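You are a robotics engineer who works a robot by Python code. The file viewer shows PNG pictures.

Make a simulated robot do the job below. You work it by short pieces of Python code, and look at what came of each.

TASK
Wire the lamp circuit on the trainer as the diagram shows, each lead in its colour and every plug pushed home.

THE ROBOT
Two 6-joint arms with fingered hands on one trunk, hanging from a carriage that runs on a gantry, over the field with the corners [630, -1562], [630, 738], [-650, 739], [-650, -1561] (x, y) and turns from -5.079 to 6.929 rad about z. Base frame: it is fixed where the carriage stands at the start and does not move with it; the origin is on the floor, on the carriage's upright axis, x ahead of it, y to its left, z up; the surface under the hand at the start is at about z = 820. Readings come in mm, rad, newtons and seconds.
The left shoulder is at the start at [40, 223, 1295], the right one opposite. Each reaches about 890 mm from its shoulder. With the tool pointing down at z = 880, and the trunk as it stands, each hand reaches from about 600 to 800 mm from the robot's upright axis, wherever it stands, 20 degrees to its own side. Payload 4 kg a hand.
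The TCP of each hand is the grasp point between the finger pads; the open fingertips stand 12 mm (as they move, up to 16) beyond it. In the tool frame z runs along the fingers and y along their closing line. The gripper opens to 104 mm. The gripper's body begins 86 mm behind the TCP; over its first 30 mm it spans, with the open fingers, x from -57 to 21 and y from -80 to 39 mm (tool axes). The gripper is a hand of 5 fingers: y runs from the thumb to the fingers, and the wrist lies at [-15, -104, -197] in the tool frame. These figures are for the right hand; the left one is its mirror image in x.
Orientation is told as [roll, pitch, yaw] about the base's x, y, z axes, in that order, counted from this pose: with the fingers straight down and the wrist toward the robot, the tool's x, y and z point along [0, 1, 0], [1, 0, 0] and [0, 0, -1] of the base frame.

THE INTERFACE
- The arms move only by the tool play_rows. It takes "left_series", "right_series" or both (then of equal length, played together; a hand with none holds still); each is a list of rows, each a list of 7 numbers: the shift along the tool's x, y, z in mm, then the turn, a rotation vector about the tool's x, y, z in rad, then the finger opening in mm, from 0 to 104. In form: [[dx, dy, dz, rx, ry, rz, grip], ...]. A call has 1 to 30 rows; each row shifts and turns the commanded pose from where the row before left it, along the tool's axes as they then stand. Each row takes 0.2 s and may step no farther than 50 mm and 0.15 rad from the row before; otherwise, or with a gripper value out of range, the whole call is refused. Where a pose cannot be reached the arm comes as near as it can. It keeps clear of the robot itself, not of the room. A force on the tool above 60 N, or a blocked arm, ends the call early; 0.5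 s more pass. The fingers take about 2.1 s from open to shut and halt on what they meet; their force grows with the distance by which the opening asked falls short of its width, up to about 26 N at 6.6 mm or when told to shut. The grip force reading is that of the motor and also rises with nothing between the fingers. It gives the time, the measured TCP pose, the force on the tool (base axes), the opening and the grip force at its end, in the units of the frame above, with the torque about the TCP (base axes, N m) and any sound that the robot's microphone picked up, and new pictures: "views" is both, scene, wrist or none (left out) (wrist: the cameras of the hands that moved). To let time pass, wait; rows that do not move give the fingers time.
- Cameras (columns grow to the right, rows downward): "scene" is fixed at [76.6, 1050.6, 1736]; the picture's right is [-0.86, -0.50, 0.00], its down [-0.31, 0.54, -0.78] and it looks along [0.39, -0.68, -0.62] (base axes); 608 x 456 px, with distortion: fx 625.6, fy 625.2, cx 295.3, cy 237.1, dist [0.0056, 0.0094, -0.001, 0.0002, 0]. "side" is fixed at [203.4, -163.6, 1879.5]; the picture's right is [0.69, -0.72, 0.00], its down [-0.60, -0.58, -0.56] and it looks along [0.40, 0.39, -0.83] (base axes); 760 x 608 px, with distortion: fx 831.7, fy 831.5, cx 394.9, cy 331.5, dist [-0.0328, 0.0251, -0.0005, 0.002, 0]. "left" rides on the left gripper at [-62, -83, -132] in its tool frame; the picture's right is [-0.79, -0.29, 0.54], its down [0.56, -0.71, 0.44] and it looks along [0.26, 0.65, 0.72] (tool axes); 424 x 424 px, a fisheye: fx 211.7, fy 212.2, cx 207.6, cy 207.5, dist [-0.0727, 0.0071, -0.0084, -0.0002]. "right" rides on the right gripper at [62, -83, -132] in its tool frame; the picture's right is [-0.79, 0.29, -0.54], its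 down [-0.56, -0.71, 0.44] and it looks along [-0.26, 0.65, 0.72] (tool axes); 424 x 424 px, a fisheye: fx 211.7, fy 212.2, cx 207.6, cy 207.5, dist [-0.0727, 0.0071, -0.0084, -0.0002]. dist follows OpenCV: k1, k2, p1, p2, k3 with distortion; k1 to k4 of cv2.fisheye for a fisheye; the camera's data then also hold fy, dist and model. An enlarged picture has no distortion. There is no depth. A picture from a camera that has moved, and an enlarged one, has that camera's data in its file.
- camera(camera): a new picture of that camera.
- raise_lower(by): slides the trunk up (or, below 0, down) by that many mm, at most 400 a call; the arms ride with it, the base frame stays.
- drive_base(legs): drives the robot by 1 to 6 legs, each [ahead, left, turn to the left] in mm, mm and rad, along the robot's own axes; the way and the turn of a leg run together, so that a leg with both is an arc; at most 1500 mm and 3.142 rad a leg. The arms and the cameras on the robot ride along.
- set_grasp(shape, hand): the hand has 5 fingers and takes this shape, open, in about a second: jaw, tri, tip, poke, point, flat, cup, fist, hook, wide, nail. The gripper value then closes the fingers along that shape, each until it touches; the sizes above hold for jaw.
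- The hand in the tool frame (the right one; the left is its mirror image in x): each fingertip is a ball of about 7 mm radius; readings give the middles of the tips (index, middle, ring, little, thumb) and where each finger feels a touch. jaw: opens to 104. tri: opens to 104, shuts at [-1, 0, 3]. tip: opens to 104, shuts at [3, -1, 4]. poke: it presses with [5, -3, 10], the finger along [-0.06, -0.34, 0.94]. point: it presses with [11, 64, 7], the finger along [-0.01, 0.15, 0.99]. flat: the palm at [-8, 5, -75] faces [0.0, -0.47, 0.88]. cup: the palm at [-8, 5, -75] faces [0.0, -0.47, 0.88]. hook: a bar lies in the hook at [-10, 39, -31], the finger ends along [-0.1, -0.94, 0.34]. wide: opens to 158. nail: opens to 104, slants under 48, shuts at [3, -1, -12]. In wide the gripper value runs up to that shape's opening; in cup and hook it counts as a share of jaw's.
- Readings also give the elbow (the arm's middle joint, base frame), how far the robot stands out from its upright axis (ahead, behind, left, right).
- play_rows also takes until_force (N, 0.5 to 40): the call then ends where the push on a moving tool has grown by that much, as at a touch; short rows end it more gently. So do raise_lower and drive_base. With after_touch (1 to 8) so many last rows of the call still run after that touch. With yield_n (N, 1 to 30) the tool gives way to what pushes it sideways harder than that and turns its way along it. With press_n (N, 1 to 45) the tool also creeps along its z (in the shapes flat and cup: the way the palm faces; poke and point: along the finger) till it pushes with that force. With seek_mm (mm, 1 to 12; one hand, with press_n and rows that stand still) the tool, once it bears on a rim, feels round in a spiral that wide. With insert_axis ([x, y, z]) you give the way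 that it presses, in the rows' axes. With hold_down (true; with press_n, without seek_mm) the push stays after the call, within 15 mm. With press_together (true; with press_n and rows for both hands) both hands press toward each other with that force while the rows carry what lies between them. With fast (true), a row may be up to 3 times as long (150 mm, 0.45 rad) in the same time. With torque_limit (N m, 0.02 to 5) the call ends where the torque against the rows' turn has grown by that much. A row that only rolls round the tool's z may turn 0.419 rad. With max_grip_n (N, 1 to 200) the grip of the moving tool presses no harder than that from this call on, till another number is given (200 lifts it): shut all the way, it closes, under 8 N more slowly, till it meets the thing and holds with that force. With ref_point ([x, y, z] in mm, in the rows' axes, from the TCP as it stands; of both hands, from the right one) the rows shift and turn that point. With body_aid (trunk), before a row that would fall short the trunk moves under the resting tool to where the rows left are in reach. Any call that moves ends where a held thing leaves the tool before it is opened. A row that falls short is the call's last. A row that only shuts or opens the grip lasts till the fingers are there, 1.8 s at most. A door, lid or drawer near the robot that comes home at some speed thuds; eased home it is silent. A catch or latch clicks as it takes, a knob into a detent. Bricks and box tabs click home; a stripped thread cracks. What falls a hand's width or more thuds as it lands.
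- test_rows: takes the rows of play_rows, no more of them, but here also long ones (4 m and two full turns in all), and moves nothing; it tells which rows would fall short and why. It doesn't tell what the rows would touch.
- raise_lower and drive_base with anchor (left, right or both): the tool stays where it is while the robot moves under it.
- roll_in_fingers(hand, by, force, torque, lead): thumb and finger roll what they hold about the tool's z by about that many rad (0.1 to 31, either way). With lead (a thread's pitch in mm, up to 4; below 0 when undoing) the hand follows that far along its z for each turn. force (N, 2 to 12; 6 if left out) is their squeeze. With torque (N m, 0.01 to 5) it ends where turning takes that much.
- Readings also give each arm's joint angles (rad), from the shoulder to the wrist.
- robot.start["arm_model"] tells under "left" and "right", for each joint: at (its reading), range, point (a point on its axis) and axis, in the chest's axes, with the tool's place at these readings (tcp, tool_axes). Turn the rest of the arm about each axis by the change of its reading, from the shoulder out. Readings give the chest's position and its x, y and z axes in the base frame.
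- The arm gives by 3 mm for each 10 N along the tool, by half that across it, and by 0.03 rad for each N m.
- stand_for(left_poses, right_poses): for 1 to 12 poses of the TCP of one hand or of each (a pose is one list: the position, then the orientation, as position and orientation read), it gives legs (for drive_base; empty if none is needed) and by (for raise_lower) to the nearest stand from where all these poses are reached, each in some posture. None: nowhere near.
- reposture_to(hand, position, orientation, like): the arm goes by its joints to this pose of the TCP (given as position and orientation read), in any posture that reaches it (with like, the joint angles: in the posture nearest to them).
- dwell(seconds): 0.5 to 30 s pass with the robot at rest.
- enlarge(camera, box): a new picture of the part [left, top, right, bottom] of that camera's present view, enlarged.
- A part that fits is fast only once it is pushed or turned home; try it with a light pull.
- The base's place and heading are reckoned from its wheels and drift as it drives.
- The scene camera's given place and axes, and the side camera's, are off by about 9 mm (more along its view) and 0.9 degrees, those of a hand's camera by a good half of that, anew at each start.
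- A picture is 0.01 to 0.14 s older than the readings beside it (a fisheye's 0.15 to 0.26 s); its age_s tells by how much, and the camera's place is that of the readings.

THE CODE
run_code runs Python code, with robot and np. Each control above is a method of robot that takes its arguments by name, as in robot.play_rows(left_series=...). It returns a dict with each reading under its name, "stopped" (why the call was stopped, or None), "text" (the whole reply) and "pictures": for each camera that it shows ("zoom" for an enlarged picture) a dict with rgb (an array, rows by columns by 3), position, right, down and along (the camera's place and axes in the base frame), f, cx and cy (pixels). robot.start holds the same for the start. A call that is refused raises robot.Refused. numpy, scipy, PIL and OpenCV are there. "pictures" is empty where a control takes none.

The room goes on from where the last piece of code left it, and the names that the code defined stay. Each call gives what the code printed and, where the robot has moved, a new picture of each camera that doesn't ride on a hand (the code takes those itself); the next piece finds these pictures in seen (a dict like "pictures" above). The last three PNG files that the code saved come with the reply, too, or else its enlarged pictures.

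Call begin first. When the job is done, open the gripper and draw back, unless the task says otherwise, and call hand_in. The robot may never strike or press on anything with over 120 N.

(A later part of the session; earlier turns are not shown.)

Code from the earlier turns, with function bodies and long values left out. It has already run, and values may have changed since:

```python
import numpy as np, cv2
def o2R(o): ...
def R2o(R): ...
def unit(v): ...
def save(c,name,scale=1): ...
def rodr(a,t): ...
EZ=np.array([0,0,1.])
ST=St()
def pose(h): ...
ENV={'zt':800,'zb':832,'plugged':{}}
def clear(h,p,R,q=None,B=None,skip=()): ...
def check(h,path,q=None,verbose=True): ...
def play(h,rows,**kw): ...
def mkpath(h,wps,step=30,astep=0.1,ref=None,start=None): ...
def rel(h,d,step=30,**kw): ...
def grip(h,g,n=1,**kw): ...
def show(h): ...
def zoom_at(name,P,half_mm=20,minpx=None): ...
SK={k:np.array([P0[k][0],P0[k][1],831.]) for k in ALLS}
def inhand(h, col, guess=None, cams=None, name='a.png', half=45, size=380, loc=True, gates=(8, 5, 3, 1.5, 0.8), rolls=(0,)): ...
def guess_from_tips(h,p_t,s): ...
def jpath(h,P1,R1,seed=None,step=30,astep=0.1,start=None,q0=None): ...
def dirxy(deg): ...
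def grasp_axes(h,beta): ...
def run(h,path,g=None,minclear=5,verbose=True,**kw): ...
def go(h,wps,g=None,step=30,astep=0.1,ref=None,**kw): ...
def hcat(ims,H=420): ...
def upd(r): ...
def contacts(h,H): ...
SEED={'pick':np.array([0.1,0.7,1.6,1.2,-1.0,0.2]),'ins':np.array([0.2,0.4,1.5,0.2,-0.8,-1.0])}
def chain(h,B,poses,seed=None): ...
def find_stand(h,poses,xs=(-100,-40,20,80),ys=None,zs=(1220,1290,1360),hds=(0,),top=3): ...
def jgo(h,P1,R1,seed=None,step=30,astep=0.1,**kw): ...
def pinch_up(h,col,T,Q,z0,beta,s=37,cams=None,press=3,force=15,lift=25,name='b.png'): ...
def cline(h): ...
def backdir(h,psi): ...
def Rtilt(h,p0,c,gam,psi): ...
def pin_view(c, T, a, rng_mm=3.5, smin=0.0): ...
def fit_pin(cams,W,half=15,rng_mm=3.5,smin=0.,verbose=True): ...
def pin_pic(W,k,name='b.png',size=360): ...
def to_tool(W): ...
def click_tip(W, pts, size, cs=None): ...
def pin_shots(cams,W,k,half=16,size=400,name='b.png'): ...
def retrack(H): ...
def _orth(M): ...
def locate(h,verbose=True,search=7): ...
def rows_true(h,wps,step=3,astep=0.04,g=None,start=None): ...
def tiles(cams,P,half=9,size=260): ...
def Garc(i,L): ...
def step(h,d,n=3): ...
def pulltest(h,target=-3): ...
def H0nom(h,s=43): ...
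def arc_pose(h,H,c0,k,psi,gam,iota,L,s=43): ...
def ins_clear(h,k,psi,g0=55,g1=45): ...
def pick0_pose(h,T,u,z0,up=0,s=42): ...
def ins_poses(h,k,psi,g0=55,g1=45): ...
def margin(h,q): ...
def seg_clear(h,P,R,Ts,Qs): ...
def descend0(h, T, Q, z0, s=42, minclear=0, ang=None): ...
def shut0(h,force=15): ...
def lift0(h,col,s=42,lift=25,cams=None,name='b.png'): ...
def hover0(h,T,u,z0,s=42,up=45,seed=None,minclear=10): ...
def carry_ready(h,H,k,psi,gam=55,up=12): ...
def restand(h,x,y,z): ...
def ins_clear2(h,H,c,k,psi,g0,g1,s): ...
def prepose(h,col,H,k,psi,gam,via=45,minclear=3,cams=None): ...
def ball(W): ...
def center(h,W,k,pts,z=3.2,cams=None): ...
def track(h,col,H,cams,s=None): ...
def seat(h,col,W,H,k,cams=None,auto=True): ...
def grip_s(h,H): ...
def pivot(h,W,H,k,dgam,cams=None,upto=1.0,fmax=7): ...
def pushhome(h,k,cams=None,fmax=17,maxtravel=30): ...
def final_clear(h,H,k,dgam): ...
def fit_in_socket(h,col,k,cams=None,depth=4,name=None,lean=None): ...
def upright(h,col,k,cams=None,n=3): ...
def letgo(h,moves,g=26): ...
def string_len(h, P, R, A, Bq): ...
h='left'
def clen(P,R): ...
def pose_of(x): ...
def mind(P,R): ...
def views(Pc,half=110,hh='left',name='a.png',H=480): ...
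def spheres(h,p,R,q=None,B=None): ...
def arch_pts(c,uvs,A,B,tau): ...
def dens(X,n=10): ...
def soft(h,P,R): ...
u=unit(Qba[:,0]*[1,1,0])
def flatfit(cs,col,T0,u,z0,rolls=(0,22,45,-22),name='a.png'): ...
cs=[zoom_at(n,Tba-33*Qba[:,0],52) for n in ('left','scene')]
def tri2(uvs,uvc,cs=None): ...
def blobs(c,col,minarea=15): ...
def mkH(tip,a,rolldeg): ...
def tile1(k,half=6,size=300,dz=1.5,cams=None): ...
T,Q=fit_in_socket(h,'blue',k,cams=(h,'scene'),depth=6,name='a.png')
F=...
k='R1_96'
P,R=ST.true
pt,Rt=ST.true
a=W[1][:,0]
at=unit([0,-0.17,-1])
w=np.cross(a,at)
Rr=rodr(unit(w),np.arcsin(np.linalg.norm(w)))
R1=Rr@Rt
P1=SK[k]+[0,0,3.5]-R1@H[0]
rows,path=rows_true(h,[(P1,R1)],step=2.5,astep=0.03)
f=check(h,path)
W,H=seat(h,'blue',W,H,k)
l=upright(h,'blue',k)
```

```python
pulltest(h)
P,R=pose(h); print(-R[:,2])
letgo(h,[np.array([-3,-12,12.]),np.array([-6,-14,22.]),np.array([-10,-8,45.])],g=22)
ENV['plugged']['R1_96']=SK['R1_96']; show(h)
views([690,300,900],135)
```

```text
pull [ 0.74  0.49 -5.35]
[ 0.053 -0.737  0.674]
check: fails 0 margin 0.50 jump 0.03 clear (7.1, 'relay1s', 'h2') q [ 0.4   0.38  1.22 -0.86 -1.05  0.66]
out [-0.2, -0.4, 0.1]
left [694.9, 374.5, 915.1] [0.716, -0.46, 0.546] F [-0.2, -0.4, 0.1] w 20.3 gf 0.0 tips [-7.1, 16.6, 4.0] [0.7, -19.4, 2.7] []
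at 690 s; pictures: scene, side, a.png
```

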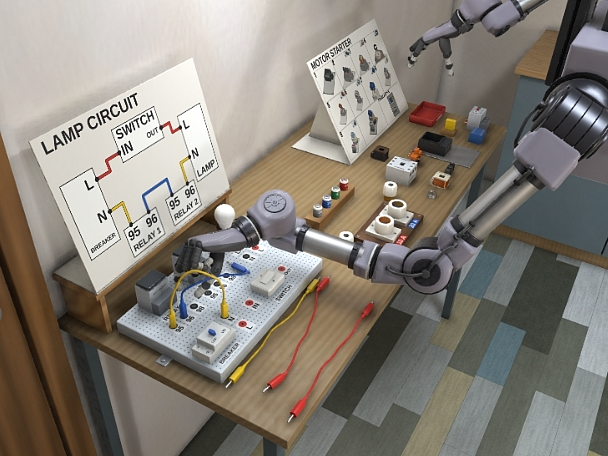

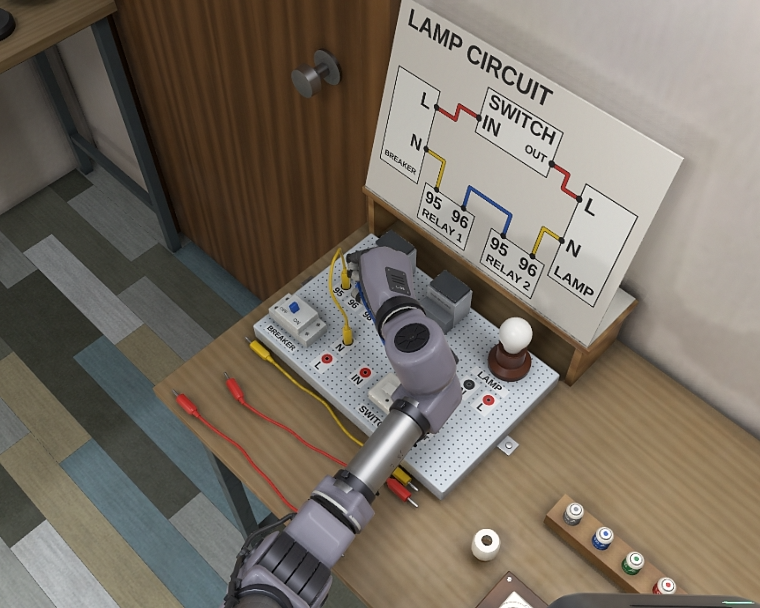

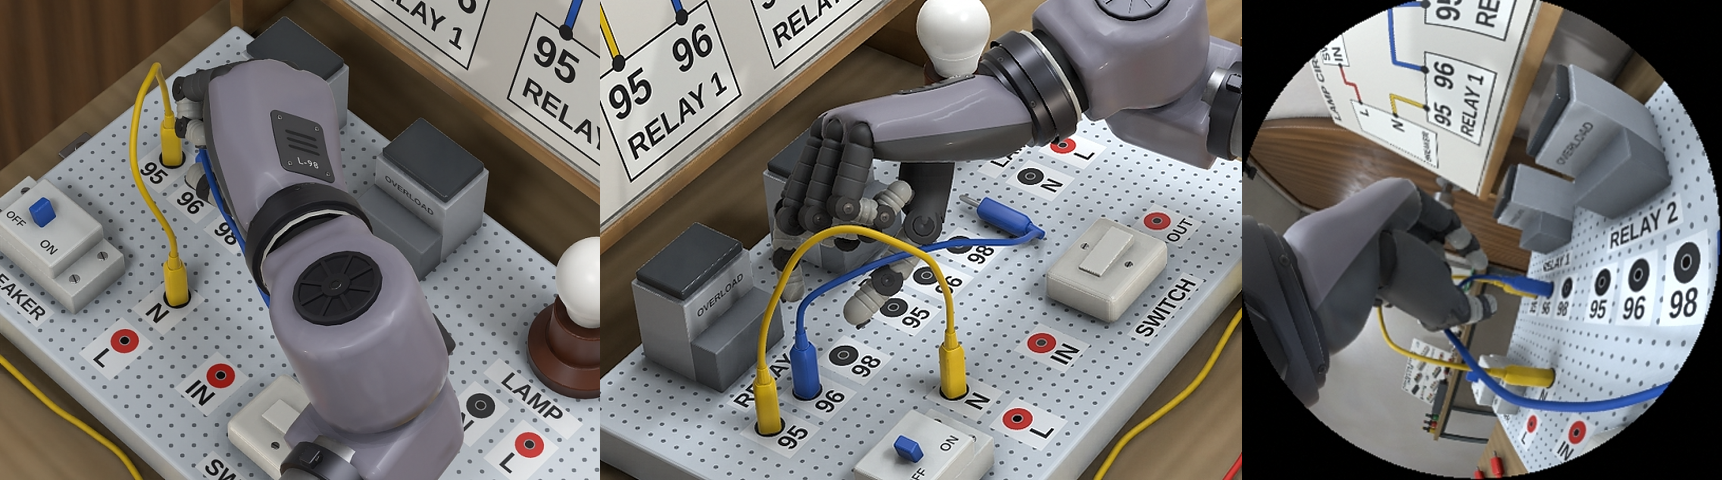

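```python
P,R=pose(h)
go(h,[(P+[10,-25,18],R),(P+[14,-50,50],R)],step=6,until_force=2.5); upd(robot.dwell(seconds=0.5)); show(h)
views([690,280,910],135)
```

```text
check: fails 0 margin 0.43 jump 0.01 clear (7.8, 'plugR1_96', 'h0') q [ 0.47  0.28  1.33 -0.89 -1.17  0.51]
left [708.8, 326.6, 965.0] [0.719, -0.46, 0.546] F [-0.11, 0.47, -0.42] w 20.3 gf 0.0 tips [-7.1, 16.6, 4.0] [0.7, -19.4, 2.7] []
at 693 s; pictures: scene, side, a.png
```

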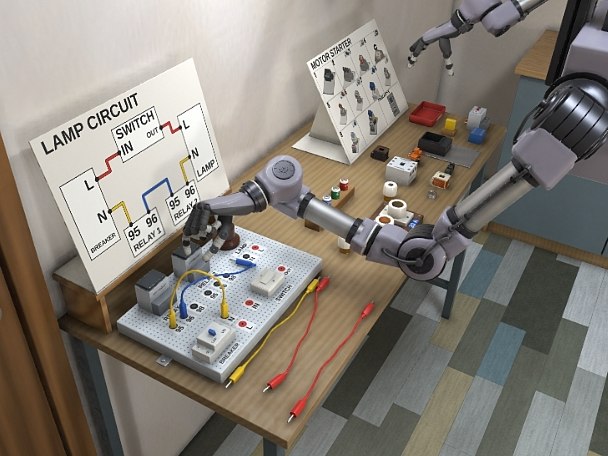

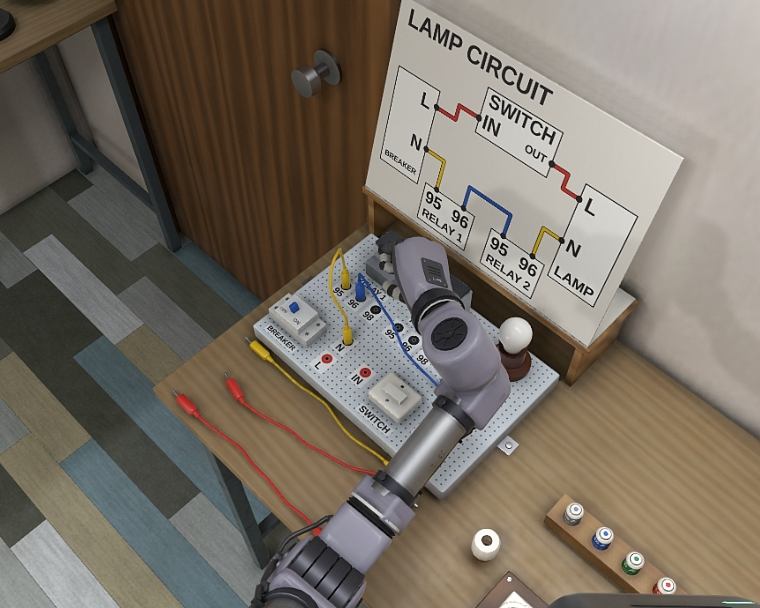

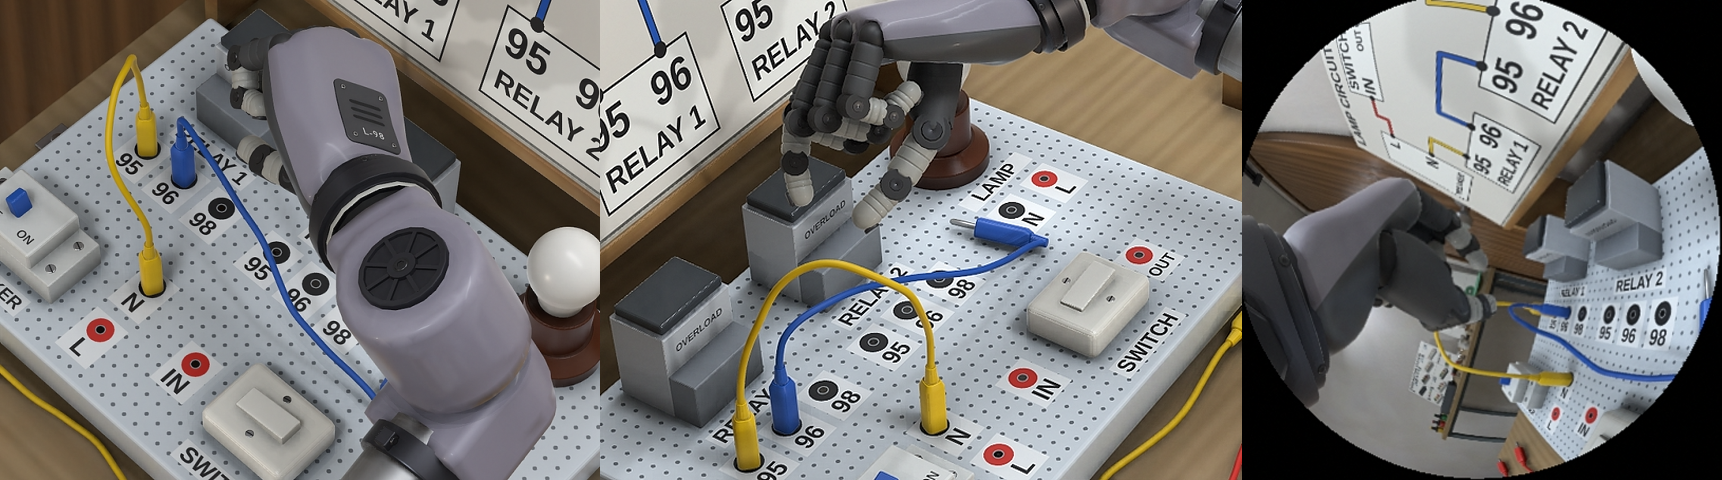

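```python
P,R=pose(h)
go(h,[(P+[-20,0,70],R)],step=15); jgo(h,np.array([600,420,1075.]),o2R([0.3,-0.1,-0.1]),minclear=20); upd(robot.dwell(seconds=0.5))
cs=[zoom_at(n,np.array([695,198,856.]),50) for n in ('side','scene')]
T,Q=flatfit(cs,'blue',[727,200],[1,0.1,0],850); Tbb,Qbb=T,Q
ST.grip[h]=26
u=unit(Q[:,0]*[1,1,0])
for da in (0,-10,-20):
    P,R=pick0_pose(h,T,rodr(EZ,np.radians(da))@u,850,0); print(np.round(P),R2o(R),clear(h,P,R)[:4])
P,R=pick0_pose(h,T,u,850,0)
find_stand(h,[(P,R),(P+[0,0,70],R)],xs=(0,60,120,180,240),ys=[-600,-520,-440,-360,-280,-200],zs=(1220,1290,1360,1430))
ST.grip[h]=22
```

```text
check: fails 0 margin 0.44 jump 0.04 clear (53.4, 'lamp', 'h28') q [ 0.5   0.32  1.53 -0.8  -1.31  0.32]
Traceback (most recent call last):
  File "code138", line 2, in <module>
    go(h,[(P+[-20,0,70],R)],step=15); jgo(h,np.array([600,420,1075.]),o2R([0.3,-0.1,-0.1]),minclear=20); upd(robot.dwell(seconds=0.5))
                                      ~~~^^^^^^^^^^^^^^^^^^^^^^^^^^^^^^^^^^^^^^^^^^^^^^^^^^^^^^^^^^^^^^
  File "code59", line 13, in jgo
    return run(h,jpath(h,P1,R1,seed,step,astep),**kw)
                 ~~~~~^^^^^^^^^^^^^^^^^^^^^^^^^
AssertionError: no ik
at 695 s; pictures: scene, side
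```

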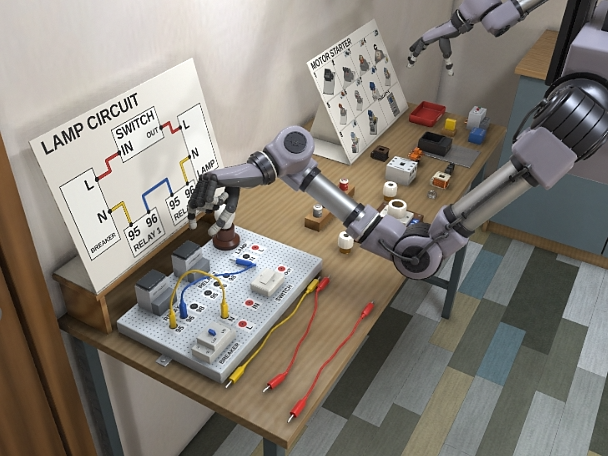

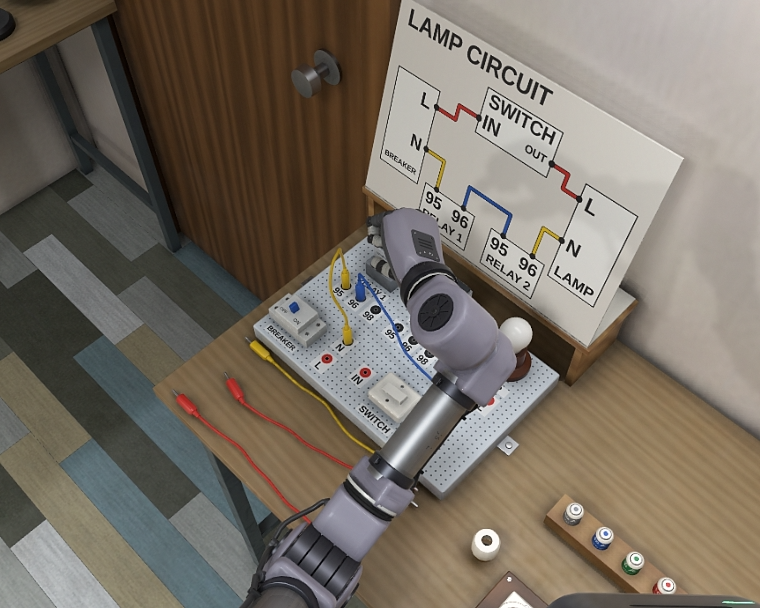

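```python
jgo(h,np.array([670,260,1010.]),o2R([0.0,0,0.2]),seed=SEED['pick'],minclear=20); upd(robot.dwell(seconds=0.5)); locate(h)
cs=[zoom_at(n,np.array([695,198,856.]),50) for n in ('left','scene')]
T,Q=flatfit(cs,'blue',[727,200],[1,0.1,0],850); Tbb,Qbb=T,Q
ST.grip[h]=26
u=unit(Q[:,0]*[1,1,0])
for da in (0,-10,-20):
    P,R=pick0_pose(h,T,rodr(EZ,np.radians(da))@u,850,0); print(np.round(P),R2o(R),clear(h,P,R)[:4])
P,R=pick0_pose(h,T,u,850,0)
find_stand(h,[(P,R),(P+[0,0,70],R)],xs=(0,60,120,180,240),ys=[-600,-520,-440,-360,-280,-200],zs=(1220,1290,1360,1430))
ST.grip[h]=22
```

```text
check: fails 0 margin 0.41 jump 0.15 clear (77.7, 'card', 'h6') q [ 0.46  0.75  1.82  0.61 -1.6   0.33]
locate n 8 cost 3.6 cam err [1.1 0.4 0.8] tcp err [-0.4 -0.   1.1]
flat tip [725.3 206.6 856.8] dir 12.5 pitch 0.0 roll 36 scores [174, 181, 174, 174]
[681. 198. 863.] [ 0.008 -0.012  2.074] [(3.0, 'board', 'h0'), (16.0, 'card', 'h28'), (19.8, 'lamp', 'h28'), (20.3, 'switch', 'h18')]
[680. 206. 863.] [ 0.008 -0.012  1.899] [(3.0, 'board', 'h0'), (19.8, 'lamp', 'h28'), (20.5, 'switch', 'h18'), (25.8, 'card', 'h28')]
[681. 214. 863.] [ 0.008 -0.012  1.725] [(3.0, 'board', 'h0'), (19.8, 'lamp', 'h28'), (21.4, 'switch', 'h18'), (33.0, 'table', 'h0')]
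now -1.00 [(0.28, (240, -360, 0, 1430)), (0.25, (240, -440, 0, 1360)), (0.2, (180, -360, 0, 1360))]
at 698 s; pictures: scene, side, a.png
```

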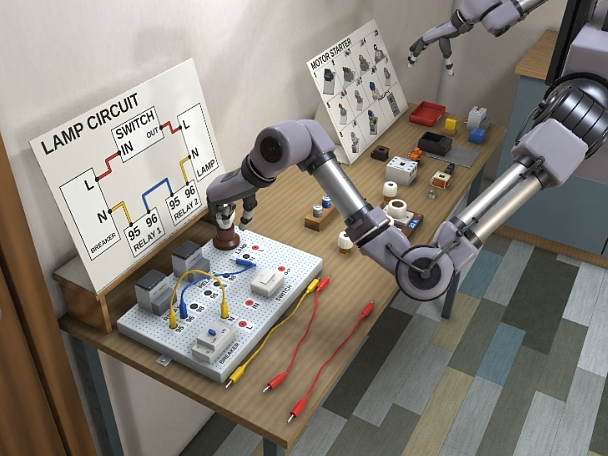

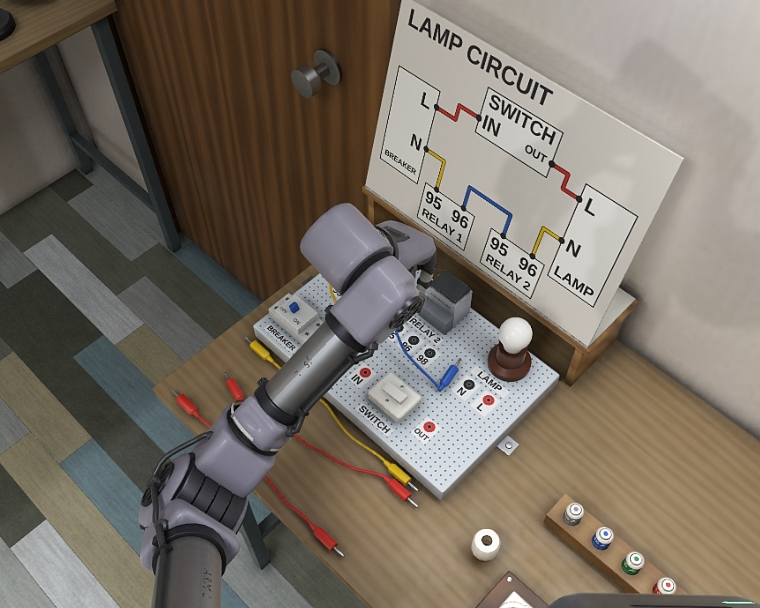

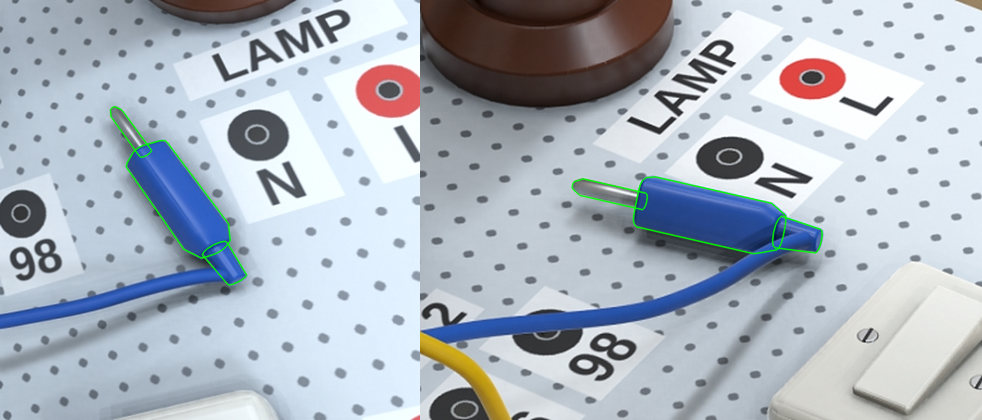

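```python
grip(h,4,2)
def tip_pose(X,z,yaw,pitch=0.0,which=0):
    R=o2R([0,pitch,yaw]); f=np.array([[-6.5,7.8,3.5],[-0.5,-9.5,2.8]][which]); return np.array([X[0],X[1],z])-R@f,R
print(o2R([0,-0.2,0])[:,2])
pts=[((704,226),900,-0.25),((704,226),861,-0.25),((704,195),861,-0.35),((699,163),861,-0.5),((690,138),861,-0.6)]
wps=[tip_pose(X,z,y,-0.12) for X,z,y in pts]
for P,R in wps: print(np.round(P),clear(h,P,R)[:3])
path=jpath(h,*wps[0]); run(h,path,minclear=5); upd(robot.dwell(seconds=0.5)); locate(h)
rows,path=rows_true(h,wps[1:4],step=5,astep=0.05); f=check(h,path); assert f[0]==0 and f[3][0]>1.5
play(h,rows,until_force=3); show(h); upd(robot.dwell(seconds=0.5))
views([690,190,870],70)
```

```text
[ 0.199  0.    -0.98 ]
[698. 234. 903.] [(33.9, 'relay2', 'h18'), (41.5, 'board', 'h7'), (41.8, 'lamp', 'h3')]
[698. 234. 864.] [(2.5, 'board', 'h7'), (17.4, 'relay2s', 'h18'), (25.2, 'relay2', 'h18')]
[699. 204. 864.] [(2.5, 'board', 'h7'), (21.2, 'lamp', 'h3'), (21.8, 'lampbase', 'h1')]
[695. 173. 864.] [(2.5, 'board', 'h7'), (15.6, 'lamp', 'h18'), (26.4, 'lampbase', 'h1')]
[687. 148. 864.] [(2.5, 'board', 'h7'), (13.6, 'lamp', 'h22'), (32.5, 'table', 'h7')]
check: fails 0 margin 0.48 jump 0.12 clear (33.9, 'relay2', 'h18') q [ 0.33  0.7   1.64  0.86 -1.2  -0.2 ]
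locate n 7 cost 1.2 cam err [ 0.4  0.4 -0.1] tcp err [0.7 0.5 1.9]
check: fails 0 margin 0.73 jump 0.02 clear (2.5, 'board', 'h7') q [ 0.33  0.58  1.62  0.93 -1.25 -0.46]
left [693.9, 173.1, 864.8] [-0.001, -0.122, -0.503] F [-0.4, 0.6, -0.1] w 3.8 gf 0.0 tips [-6.5, 8.2, 4.4] [0.6, -9.4, 3.2] [('left_touch', [None, None, None, None, [-3.8, -14.6, 11.3]])]
at 707 s; pictures: scene, side, a.png
```

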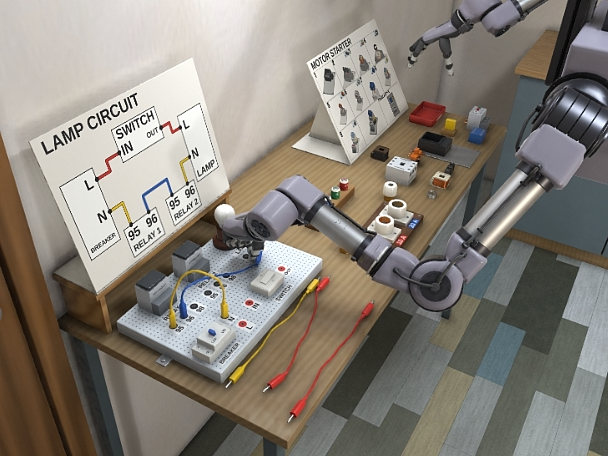

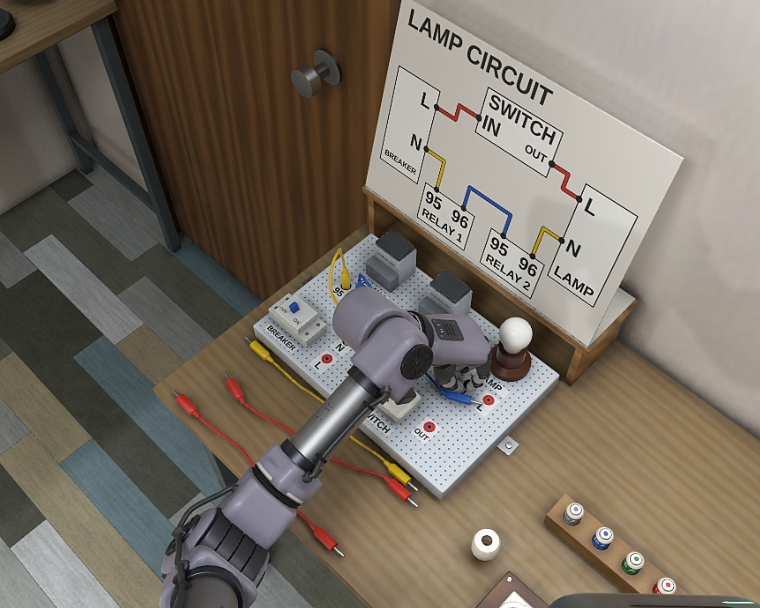

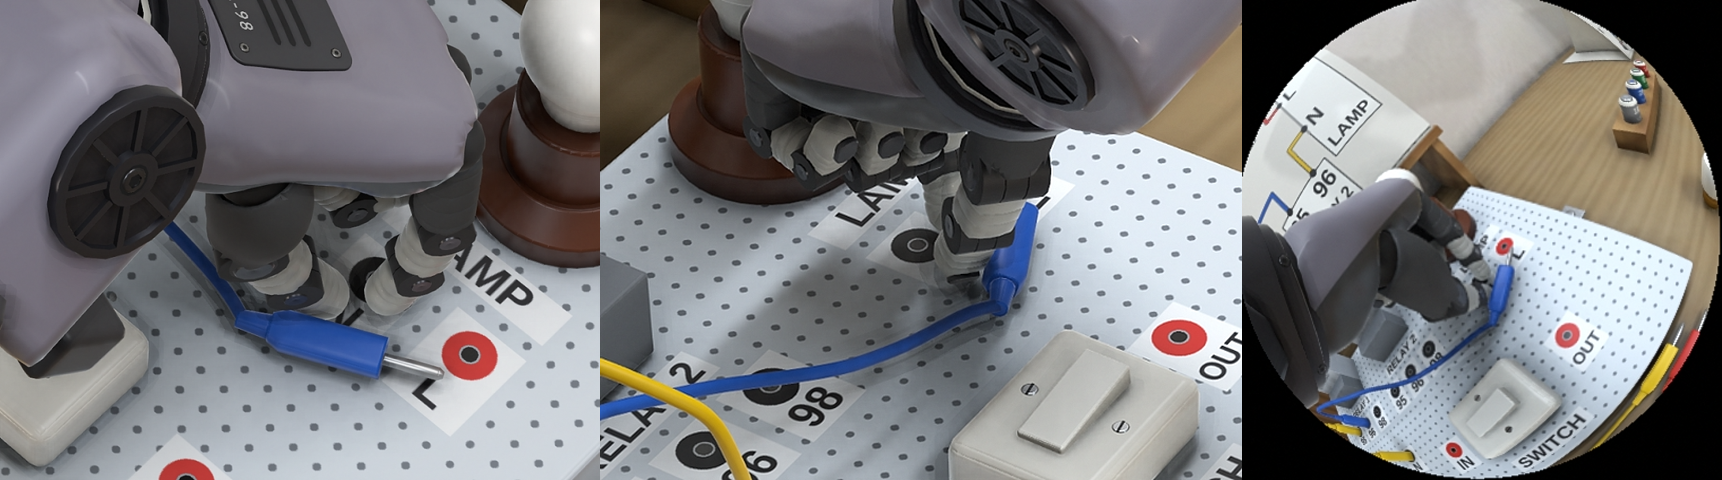

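```python
rel(h,[4,3,4],step=4); rel(h,[0,0,45],step=12); upd(robot.dwell(seconds=0.5)); locate(h)
cs=[zoom_at(n,np.array([678,162,856.]),50) for n in ('left','side')]
T,Q=flatfit(cs,'blue',[692,135],dirxy(-58),850,name='b.png'); Tbb,Qbb=T,Q
u=unit(Q[:,0]*[1,1,0]); ST.grip[h]=26
P,R=pick0_pose(h,T,u,850,0,41); print(np.round(P),R2o(R),clear(h,P,R)[:4]); ST.grip[h]=4
insP=ins_poses(h,'R2_95',10)
for B in [(120,-230,0,1240),(120,-300,0,1240),(120,-360,0,1240),(160,-330,0,1240),(160,-330,0,1290),(160,-400,0,1240)]:
    print(B,'%.2f %.2f'%(chain(h,B,[(P,R),(P+[0,0,70],R)])[0],chain(h,B,insP)[0]))
```

```text
locate n 7 cost 1.8 cam err [ 0.  -0.7 -1.3] tcp err [-0.8 -0.7  0.6]
flat tip [691.3 135.7 856.3] dir -65.6 pitch -1.3 roll 6 scores [273, 274, 266, 185]
[674. 176. 863.] [ 0.008 -0.012  0.71 ] [(3.0, 'board', 'h0'), (27.8, 'switch', 'h17'), (33.0, 'table', 'h0'), (33.2, 'lampbase', 'h2')]
(120, -230, 0, 1240) 0.32 0.40
(120, -300, 0, 1240) 0.39 0.53
(120, -360, 0, 1240) 0.48 0.40
(160, -330, 0, 1240) 0.40 0.64
(160, -330, 0, 1290) 0.53 0.52
(160, -400, 0, 1240) 0.55 0.48
at 709 s; pictures: scene, side, b.png
```

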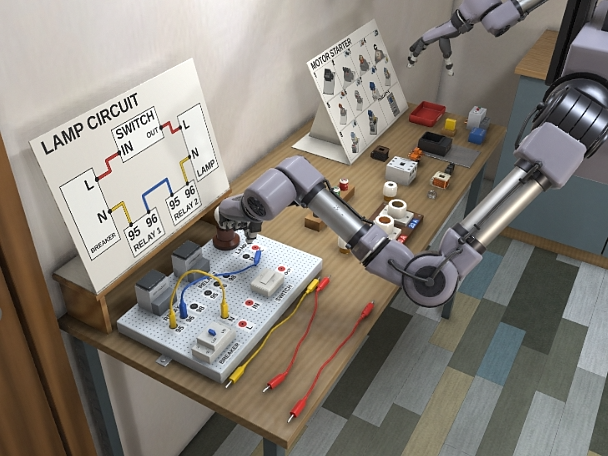

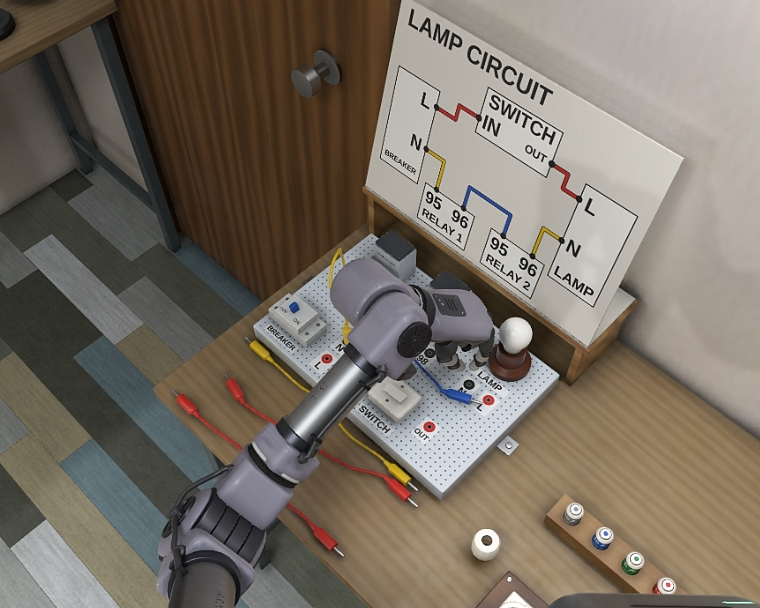

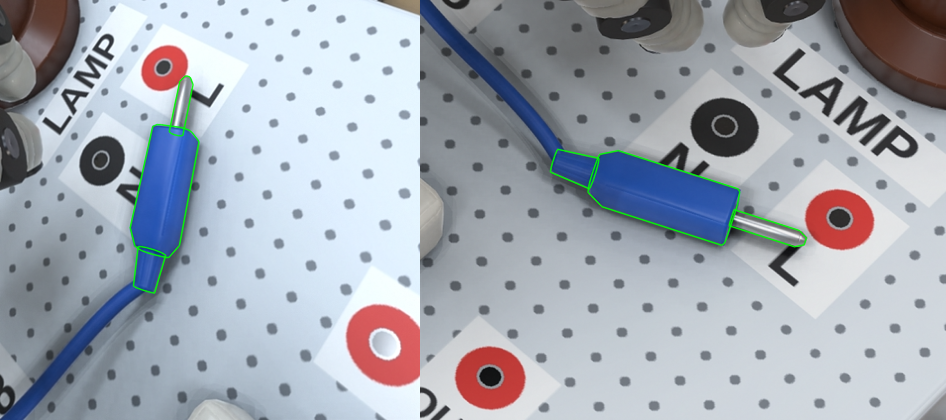

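```python
rel(h,[-10,0,25],step=12)
restand(h,130,-320,1250)
hover0(h,Tbb,u,850,41)
cs=[zoom_at(n,Tbb-33*Qbb[:,0],50) for n in ('left','scene')]
T,Q=flatfit(cs,'blue',Tbb,u,850,rolls=(0,20),name='a.png'); assert np.linalg.norm(T-Tbb)<3
descend0(h,T,Q,850,41); shut0(h,15)
W,H=lift0(h,'blue',41,cams=(h,'scene'))
```

```text
stand [ 129.2   -321.8     -0.004 1246.7  ]
check: fails 0 margin 0.42 jump 0.11 clear (21.4, 'lamp', 'h4') q [ 0.34  0.49  1.68  0.07 -1.52  0.68]
locate n 4 cost 0.8 cam err [0.5 0.3 0.1] tcp err [0.5 0.4 0.7]
flat tip [691.8 135.7 855.7] dir -65.9 pitch -1.0 roll 3 scores [166, 166]
check: fails 0 margin 0.51 jump 0.02 clear (3.3, 'board', 'h0') q [ 0.3   0.46  1.6   0.03 -1.4   0.69]
  down 1 tcp z 12.2 Fz 1.0 touch [None, None, None, None, [-3.8, -24.2, 11.4]]
  shut: gf 14.7 w 7.4 [-6.4, 7.8, 4.2] [2.3, -11.0, 2.2]
left [676.0, 177.4, 884.8] [0.006, -0.006, 0.707] F [0.04, 0.33, -0.05] w 7.2 gf 15.4 tips [-6.4, 7.8, 4.2] [-1.3, -12.2, 2.7] [('left_touch', [[-4.4, 5.4, 4.1], None, None, None, [-1.4, -7.0, 3.4]])]
locate n 5 cost 0.7 cam err [0.4 0.5 0.5] tcp err [-0.4  0.4  1.3]
fit tip [695.  149.1 853.6] axis [ 0.461 -0.662 -0.591] n [93, 24] rms [0.34, 0.31] off [ 0.   0.1 -0.1  0. ] 
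in tool: tip [-34.7  -4.1  32.2] axis [-0.808 -0.083  0.584] grip at s=41.9 off axis 5.5 world tip [695.  149.1 853.6] [ 0.461 -0.662 -0.591]
plug frame:  index c[-40.2   8.1   6.8] t[-41.7   5.6   5.5] thumb c[-43.5 -12.1   3.4] t[-43.5  -6.8   3.3] gf 15.4
at 726 s; pictures: scene, side, a.png, b.png
```

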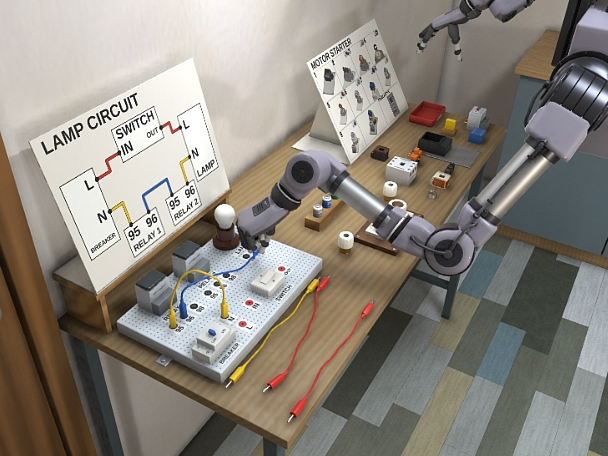

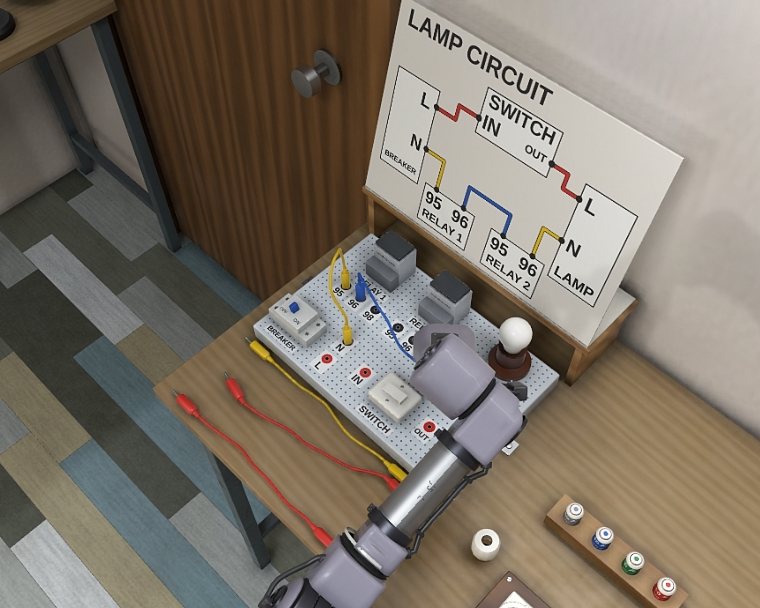

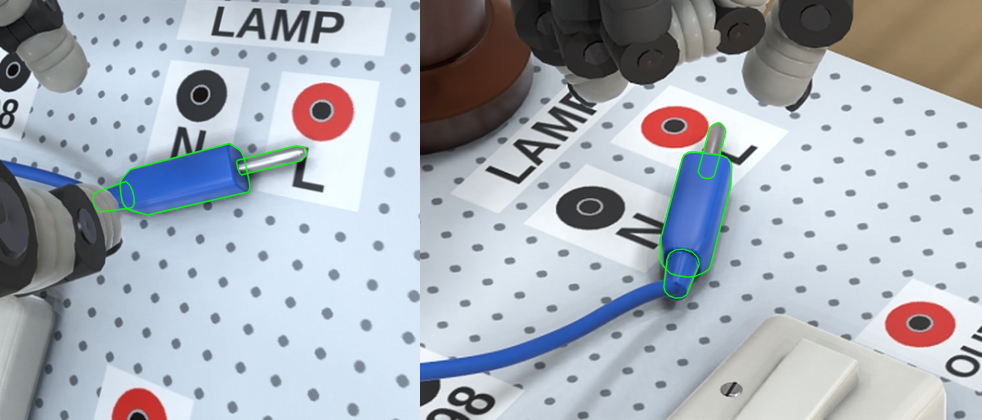

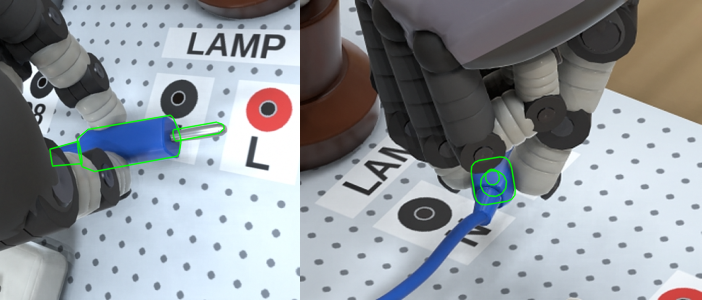

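```python
g=guess_from_tips(h,grasp_axes(h,0.0)[0],41); g=(g[0]+[0,0,3.3],g[1])
W,H=inhand(h,'blue',g,name='b.png',cams=(h,'scene'),size=500,gates=(2.5,1.5,0.8),half=36); contacts(h,H)
save(hcat([zoom_at(n,W[0]-38*W[1][:,0],28)['rgb'] for n in (h,'scene')],560),'a.png')
```

```text
locate n 5 cost 0.7 cam err [0.4 0.5 0.5] tcp err [-0.4  0.4  1.3]
fit tip [687.6 135.2 880.9] axis [ 0.295 -0.955  0.009] n [114, 46] rms [0.21, 0.38] off [ 0.  -0.1  0.1  0.1] 
in tool: tip [-40.2 -18.6   4.7] axis [-0.918 -0.396 -0.019] grip at s=39.8 off axis 2.2 world tip [687.6 135.2 880.9] [ 0.295 -0.955  0.009]
plug frame:  index c[-41.5  10.9   0.5] t[-42.3   7.9   0.8] thumb c[-38.2  -9.3   3.5] t[-40.2  -4.6   2.5] gf 15.4
at 726 s; pictures: b.png, a.png
```

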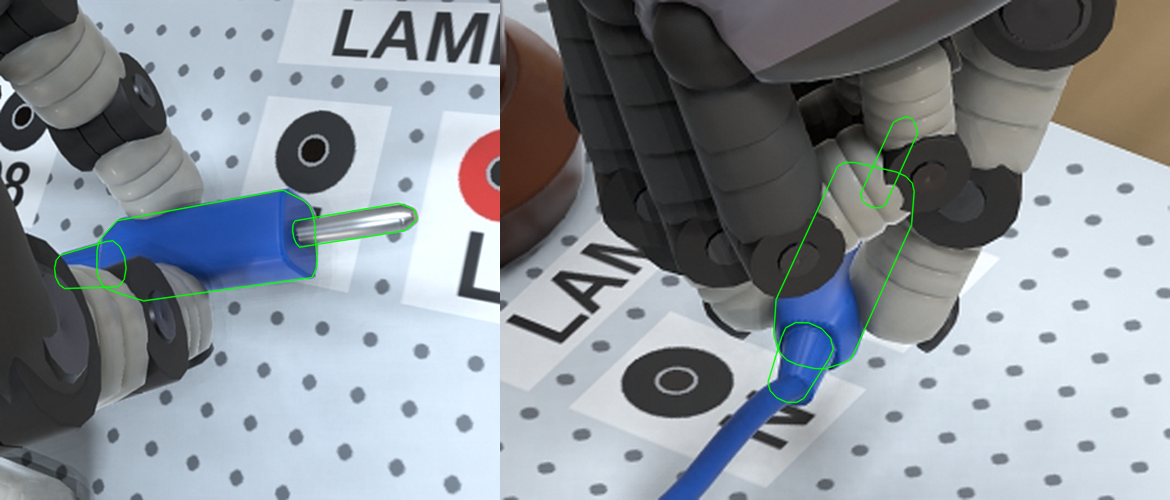

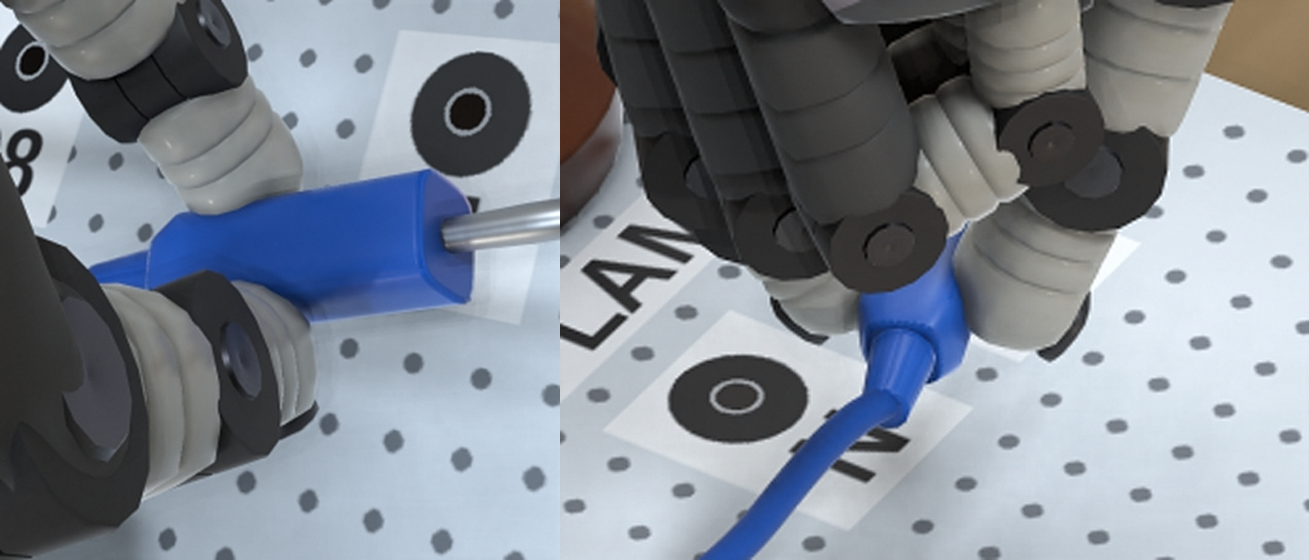

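```python
k='R2_95'; ST.cur=SK[k]
for psi in (0,5,10,15):
    P1,R1=carry_ready(h,H,k,psi,54,0); print(psi,clear(h,P1,R1)[:3])
PA,RA=carry_ready(h,H,k,10,22,9); PB,RB=carry_ready(h,H,k,8,50,9)
P,R=pose(h)
wps=[(P+[4,14,15],R),(np.array([688,250,915.]),RA),(np.array([694,305,918.]),RB)]
path=mkpath(h,wps,6,0.05); print(min(soft(h,*x) for x in path))
run(h,path,minclear=8); upd(robot.dwell(seconds=0.5)); show(h)
W,H=inhand(h,'blue',H,name='b.png',cams=(h,'scene'),size=300,gates=(3,2,1.2,0.8),half=38); contacts(h,H)
views([690,320,920],130)
```

```text
0 [(10.9, 'switch', 'h28'), (16.3, 'relay2', 'h4'), (18.5, 'relay2s', 'h3')]
5 [(15.0, 'relay2', 'h4'), (18.9, 'switch', 'h28'), (19.3, 'relay2s', 'h3')]
10 [(14.0, 'relay2', 'h5'), (19.6, 'board', 'h28'), (20.4, 'relay2s', 'h3')]
15 [(12.4, 'relay2', 'h5'), (19.6, 'board', 'h28'), (21.6, 'relay2s', 'h3')]
(58.6, 'y2', 'h7')
check: fails 0 margin 0.54 jump 0.06 clear (28.1, 'board', 'h0') q [ 0.34  0.45  1.27 -0.73 -0.96  0.45]
left [693.4, 306.8, 919.8] [0.843, -0.36, 0.355] F [0.2, -0.15, -0.5] w 7.1 gf 15.6 tips [-6.4, 7.8, 4.2] [1.4, -12.4, 2.5] [('left_touch', [[-5.1, 4.9, 3.7], None, None, None, [-0.7, -7.5, 2.4]])]
locate n 6 cost 2.6 cam err [ 0.9 -1.3  0.5] tcp err [ 0.3 -0.9  0.7]
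fit tip [697.6 282.8 882.7] axis [ 0.119 -0.63  -0.768] n [79, 55] rms [0.26, 0.2] off [-0.  -0.  -0.   0.1] 
in tool: tip [-40.6 -17.4   5.4] axis [-0.928 -0.371 -0.019] grip at s=41.0 off axis 2.8 world tip [697.6 282.8 882.7] [ 0.119 -0.63  -0.768]
plug frame:  index c[-41.1  10.7   1.9] t[-41.2   7.5   2.4] thumb c[-40.8 -10.9   3.7] t[-40.7  -5.6   3.8] gf 15.6
at 732 s; pictures: scene, side, b.png, a.png
```

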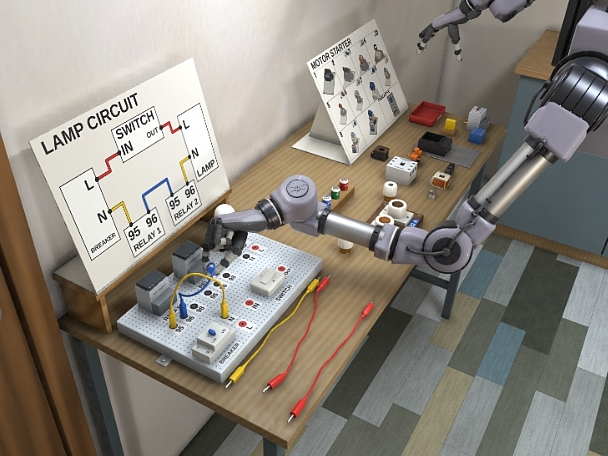

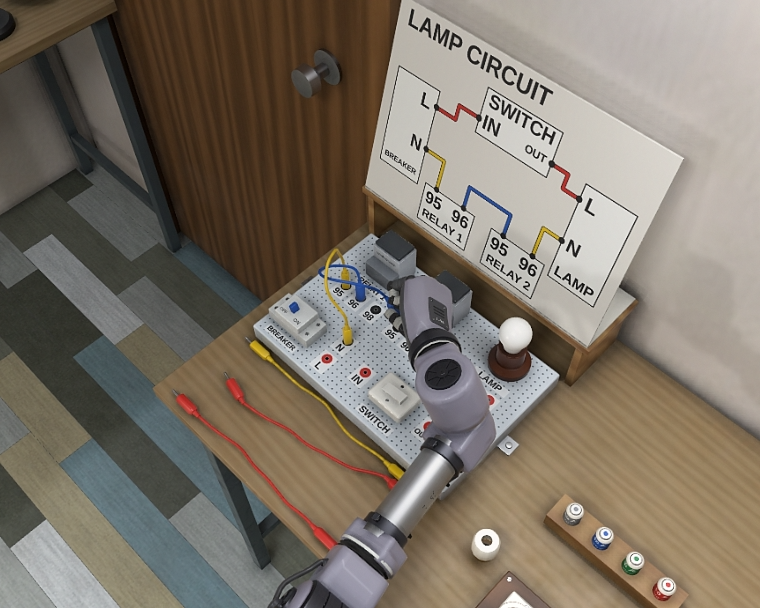

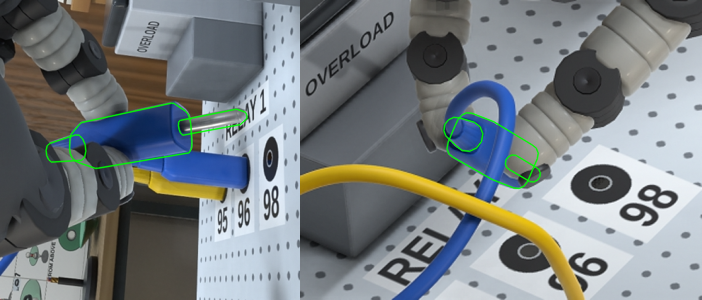

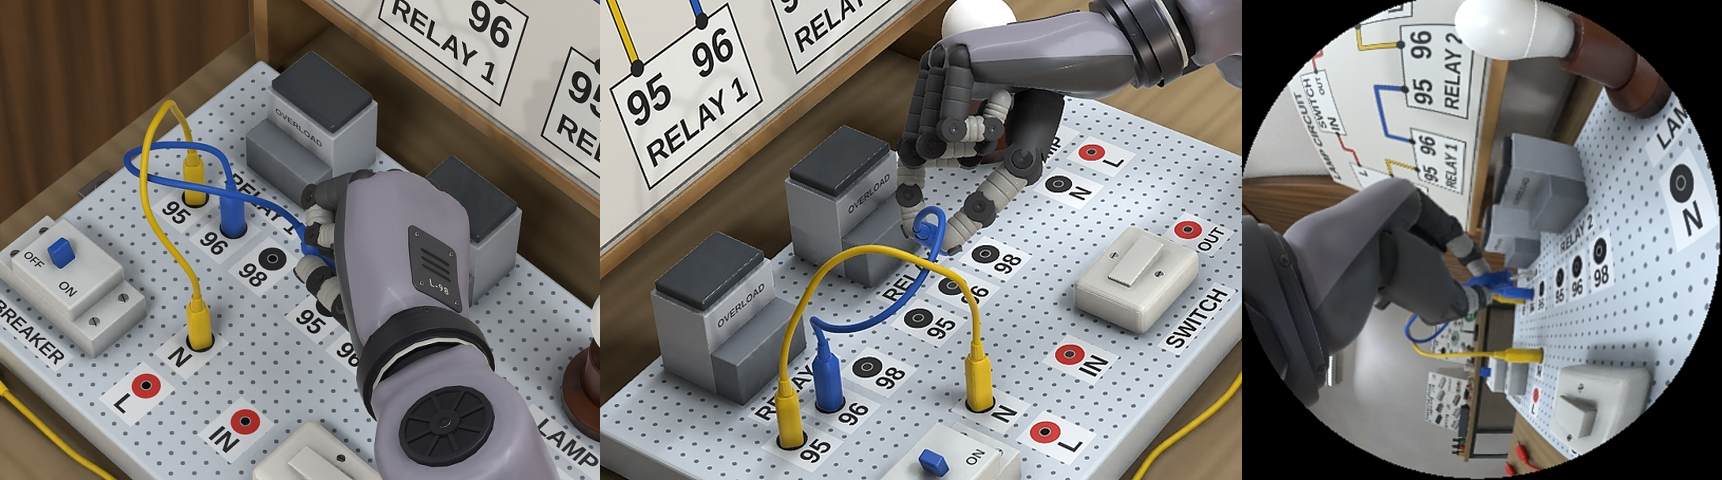

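```python
P1,R1=carry_ready(h,H,k,8,54,5)
rows,path=rows_true(h,[(P1+[0,0,10],R1),(P1,R1)],step=4,astep=0.04); f=check(h,path); assert f[0]==0 and f[3][0]>4
play(h,rows); upd(robot.dwell(seconds=0.5)); show(h)
W,H=inhand(h,'blue',H,name='b.png',cams=(h,'scene','side'),size=400,gates=(2,1.2,0.8),half=40); contacts(h,H); print(ball(W)-SK[k])
save(np.hstack(tiles((h,'scene'),SK[k]+[0,0,3],10,400)),'a.png')
```

```text
check: fails 0 margin 0.60 jump 0.02 clear (15.3, 'relay2', 'h4') q [ 0.38  0.46  1.08 -0.87 -0.81  0.56]
left [701.6, 332.2, 892.5] [0.917, -0.353, 0.308] F [-0.05, -0.04, 0.07] w 7.2 gf 15.3 tips [-6.4, 7.8, 4.2] [0.0, -12.7, 3.0] [('left_touch', [[-4.0, 5.2, 4.0], None, None, None, [-2.3, -6.4, 3.1]])]
locate n 4 cost 0.5 cam err [-0.3  0.3  0. ] tcp err [-0.1 -0.   0.6]
fit tip [705.7 312.3 853.5] axis [ 0.118 -0.572 -0.812] n [88, 54, 43] rms [0.28, 0.23, 0.19] off [ 0.   0.2  0.   0.1  0.2 -0.1] 
in tool: tip [-41.3 -15.5   6.2] axis [-0.942 -0.335 -0.008] grip at s=40.2 off axis 3.0 world tip [705.7 312.3 853.5] [ 0.118 -0.572 -0.812]
plug frame:  index c[-40.7  10.3   2.2] t[-42.1   7.    2.4] thumb c[-39.8 -11.2   3.7] t[-39.8  -4.5   3.5] gf 15.3
[1.06  2.277 5.105]
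at 735 s; pictures: scene, side, b.png, a.png
```

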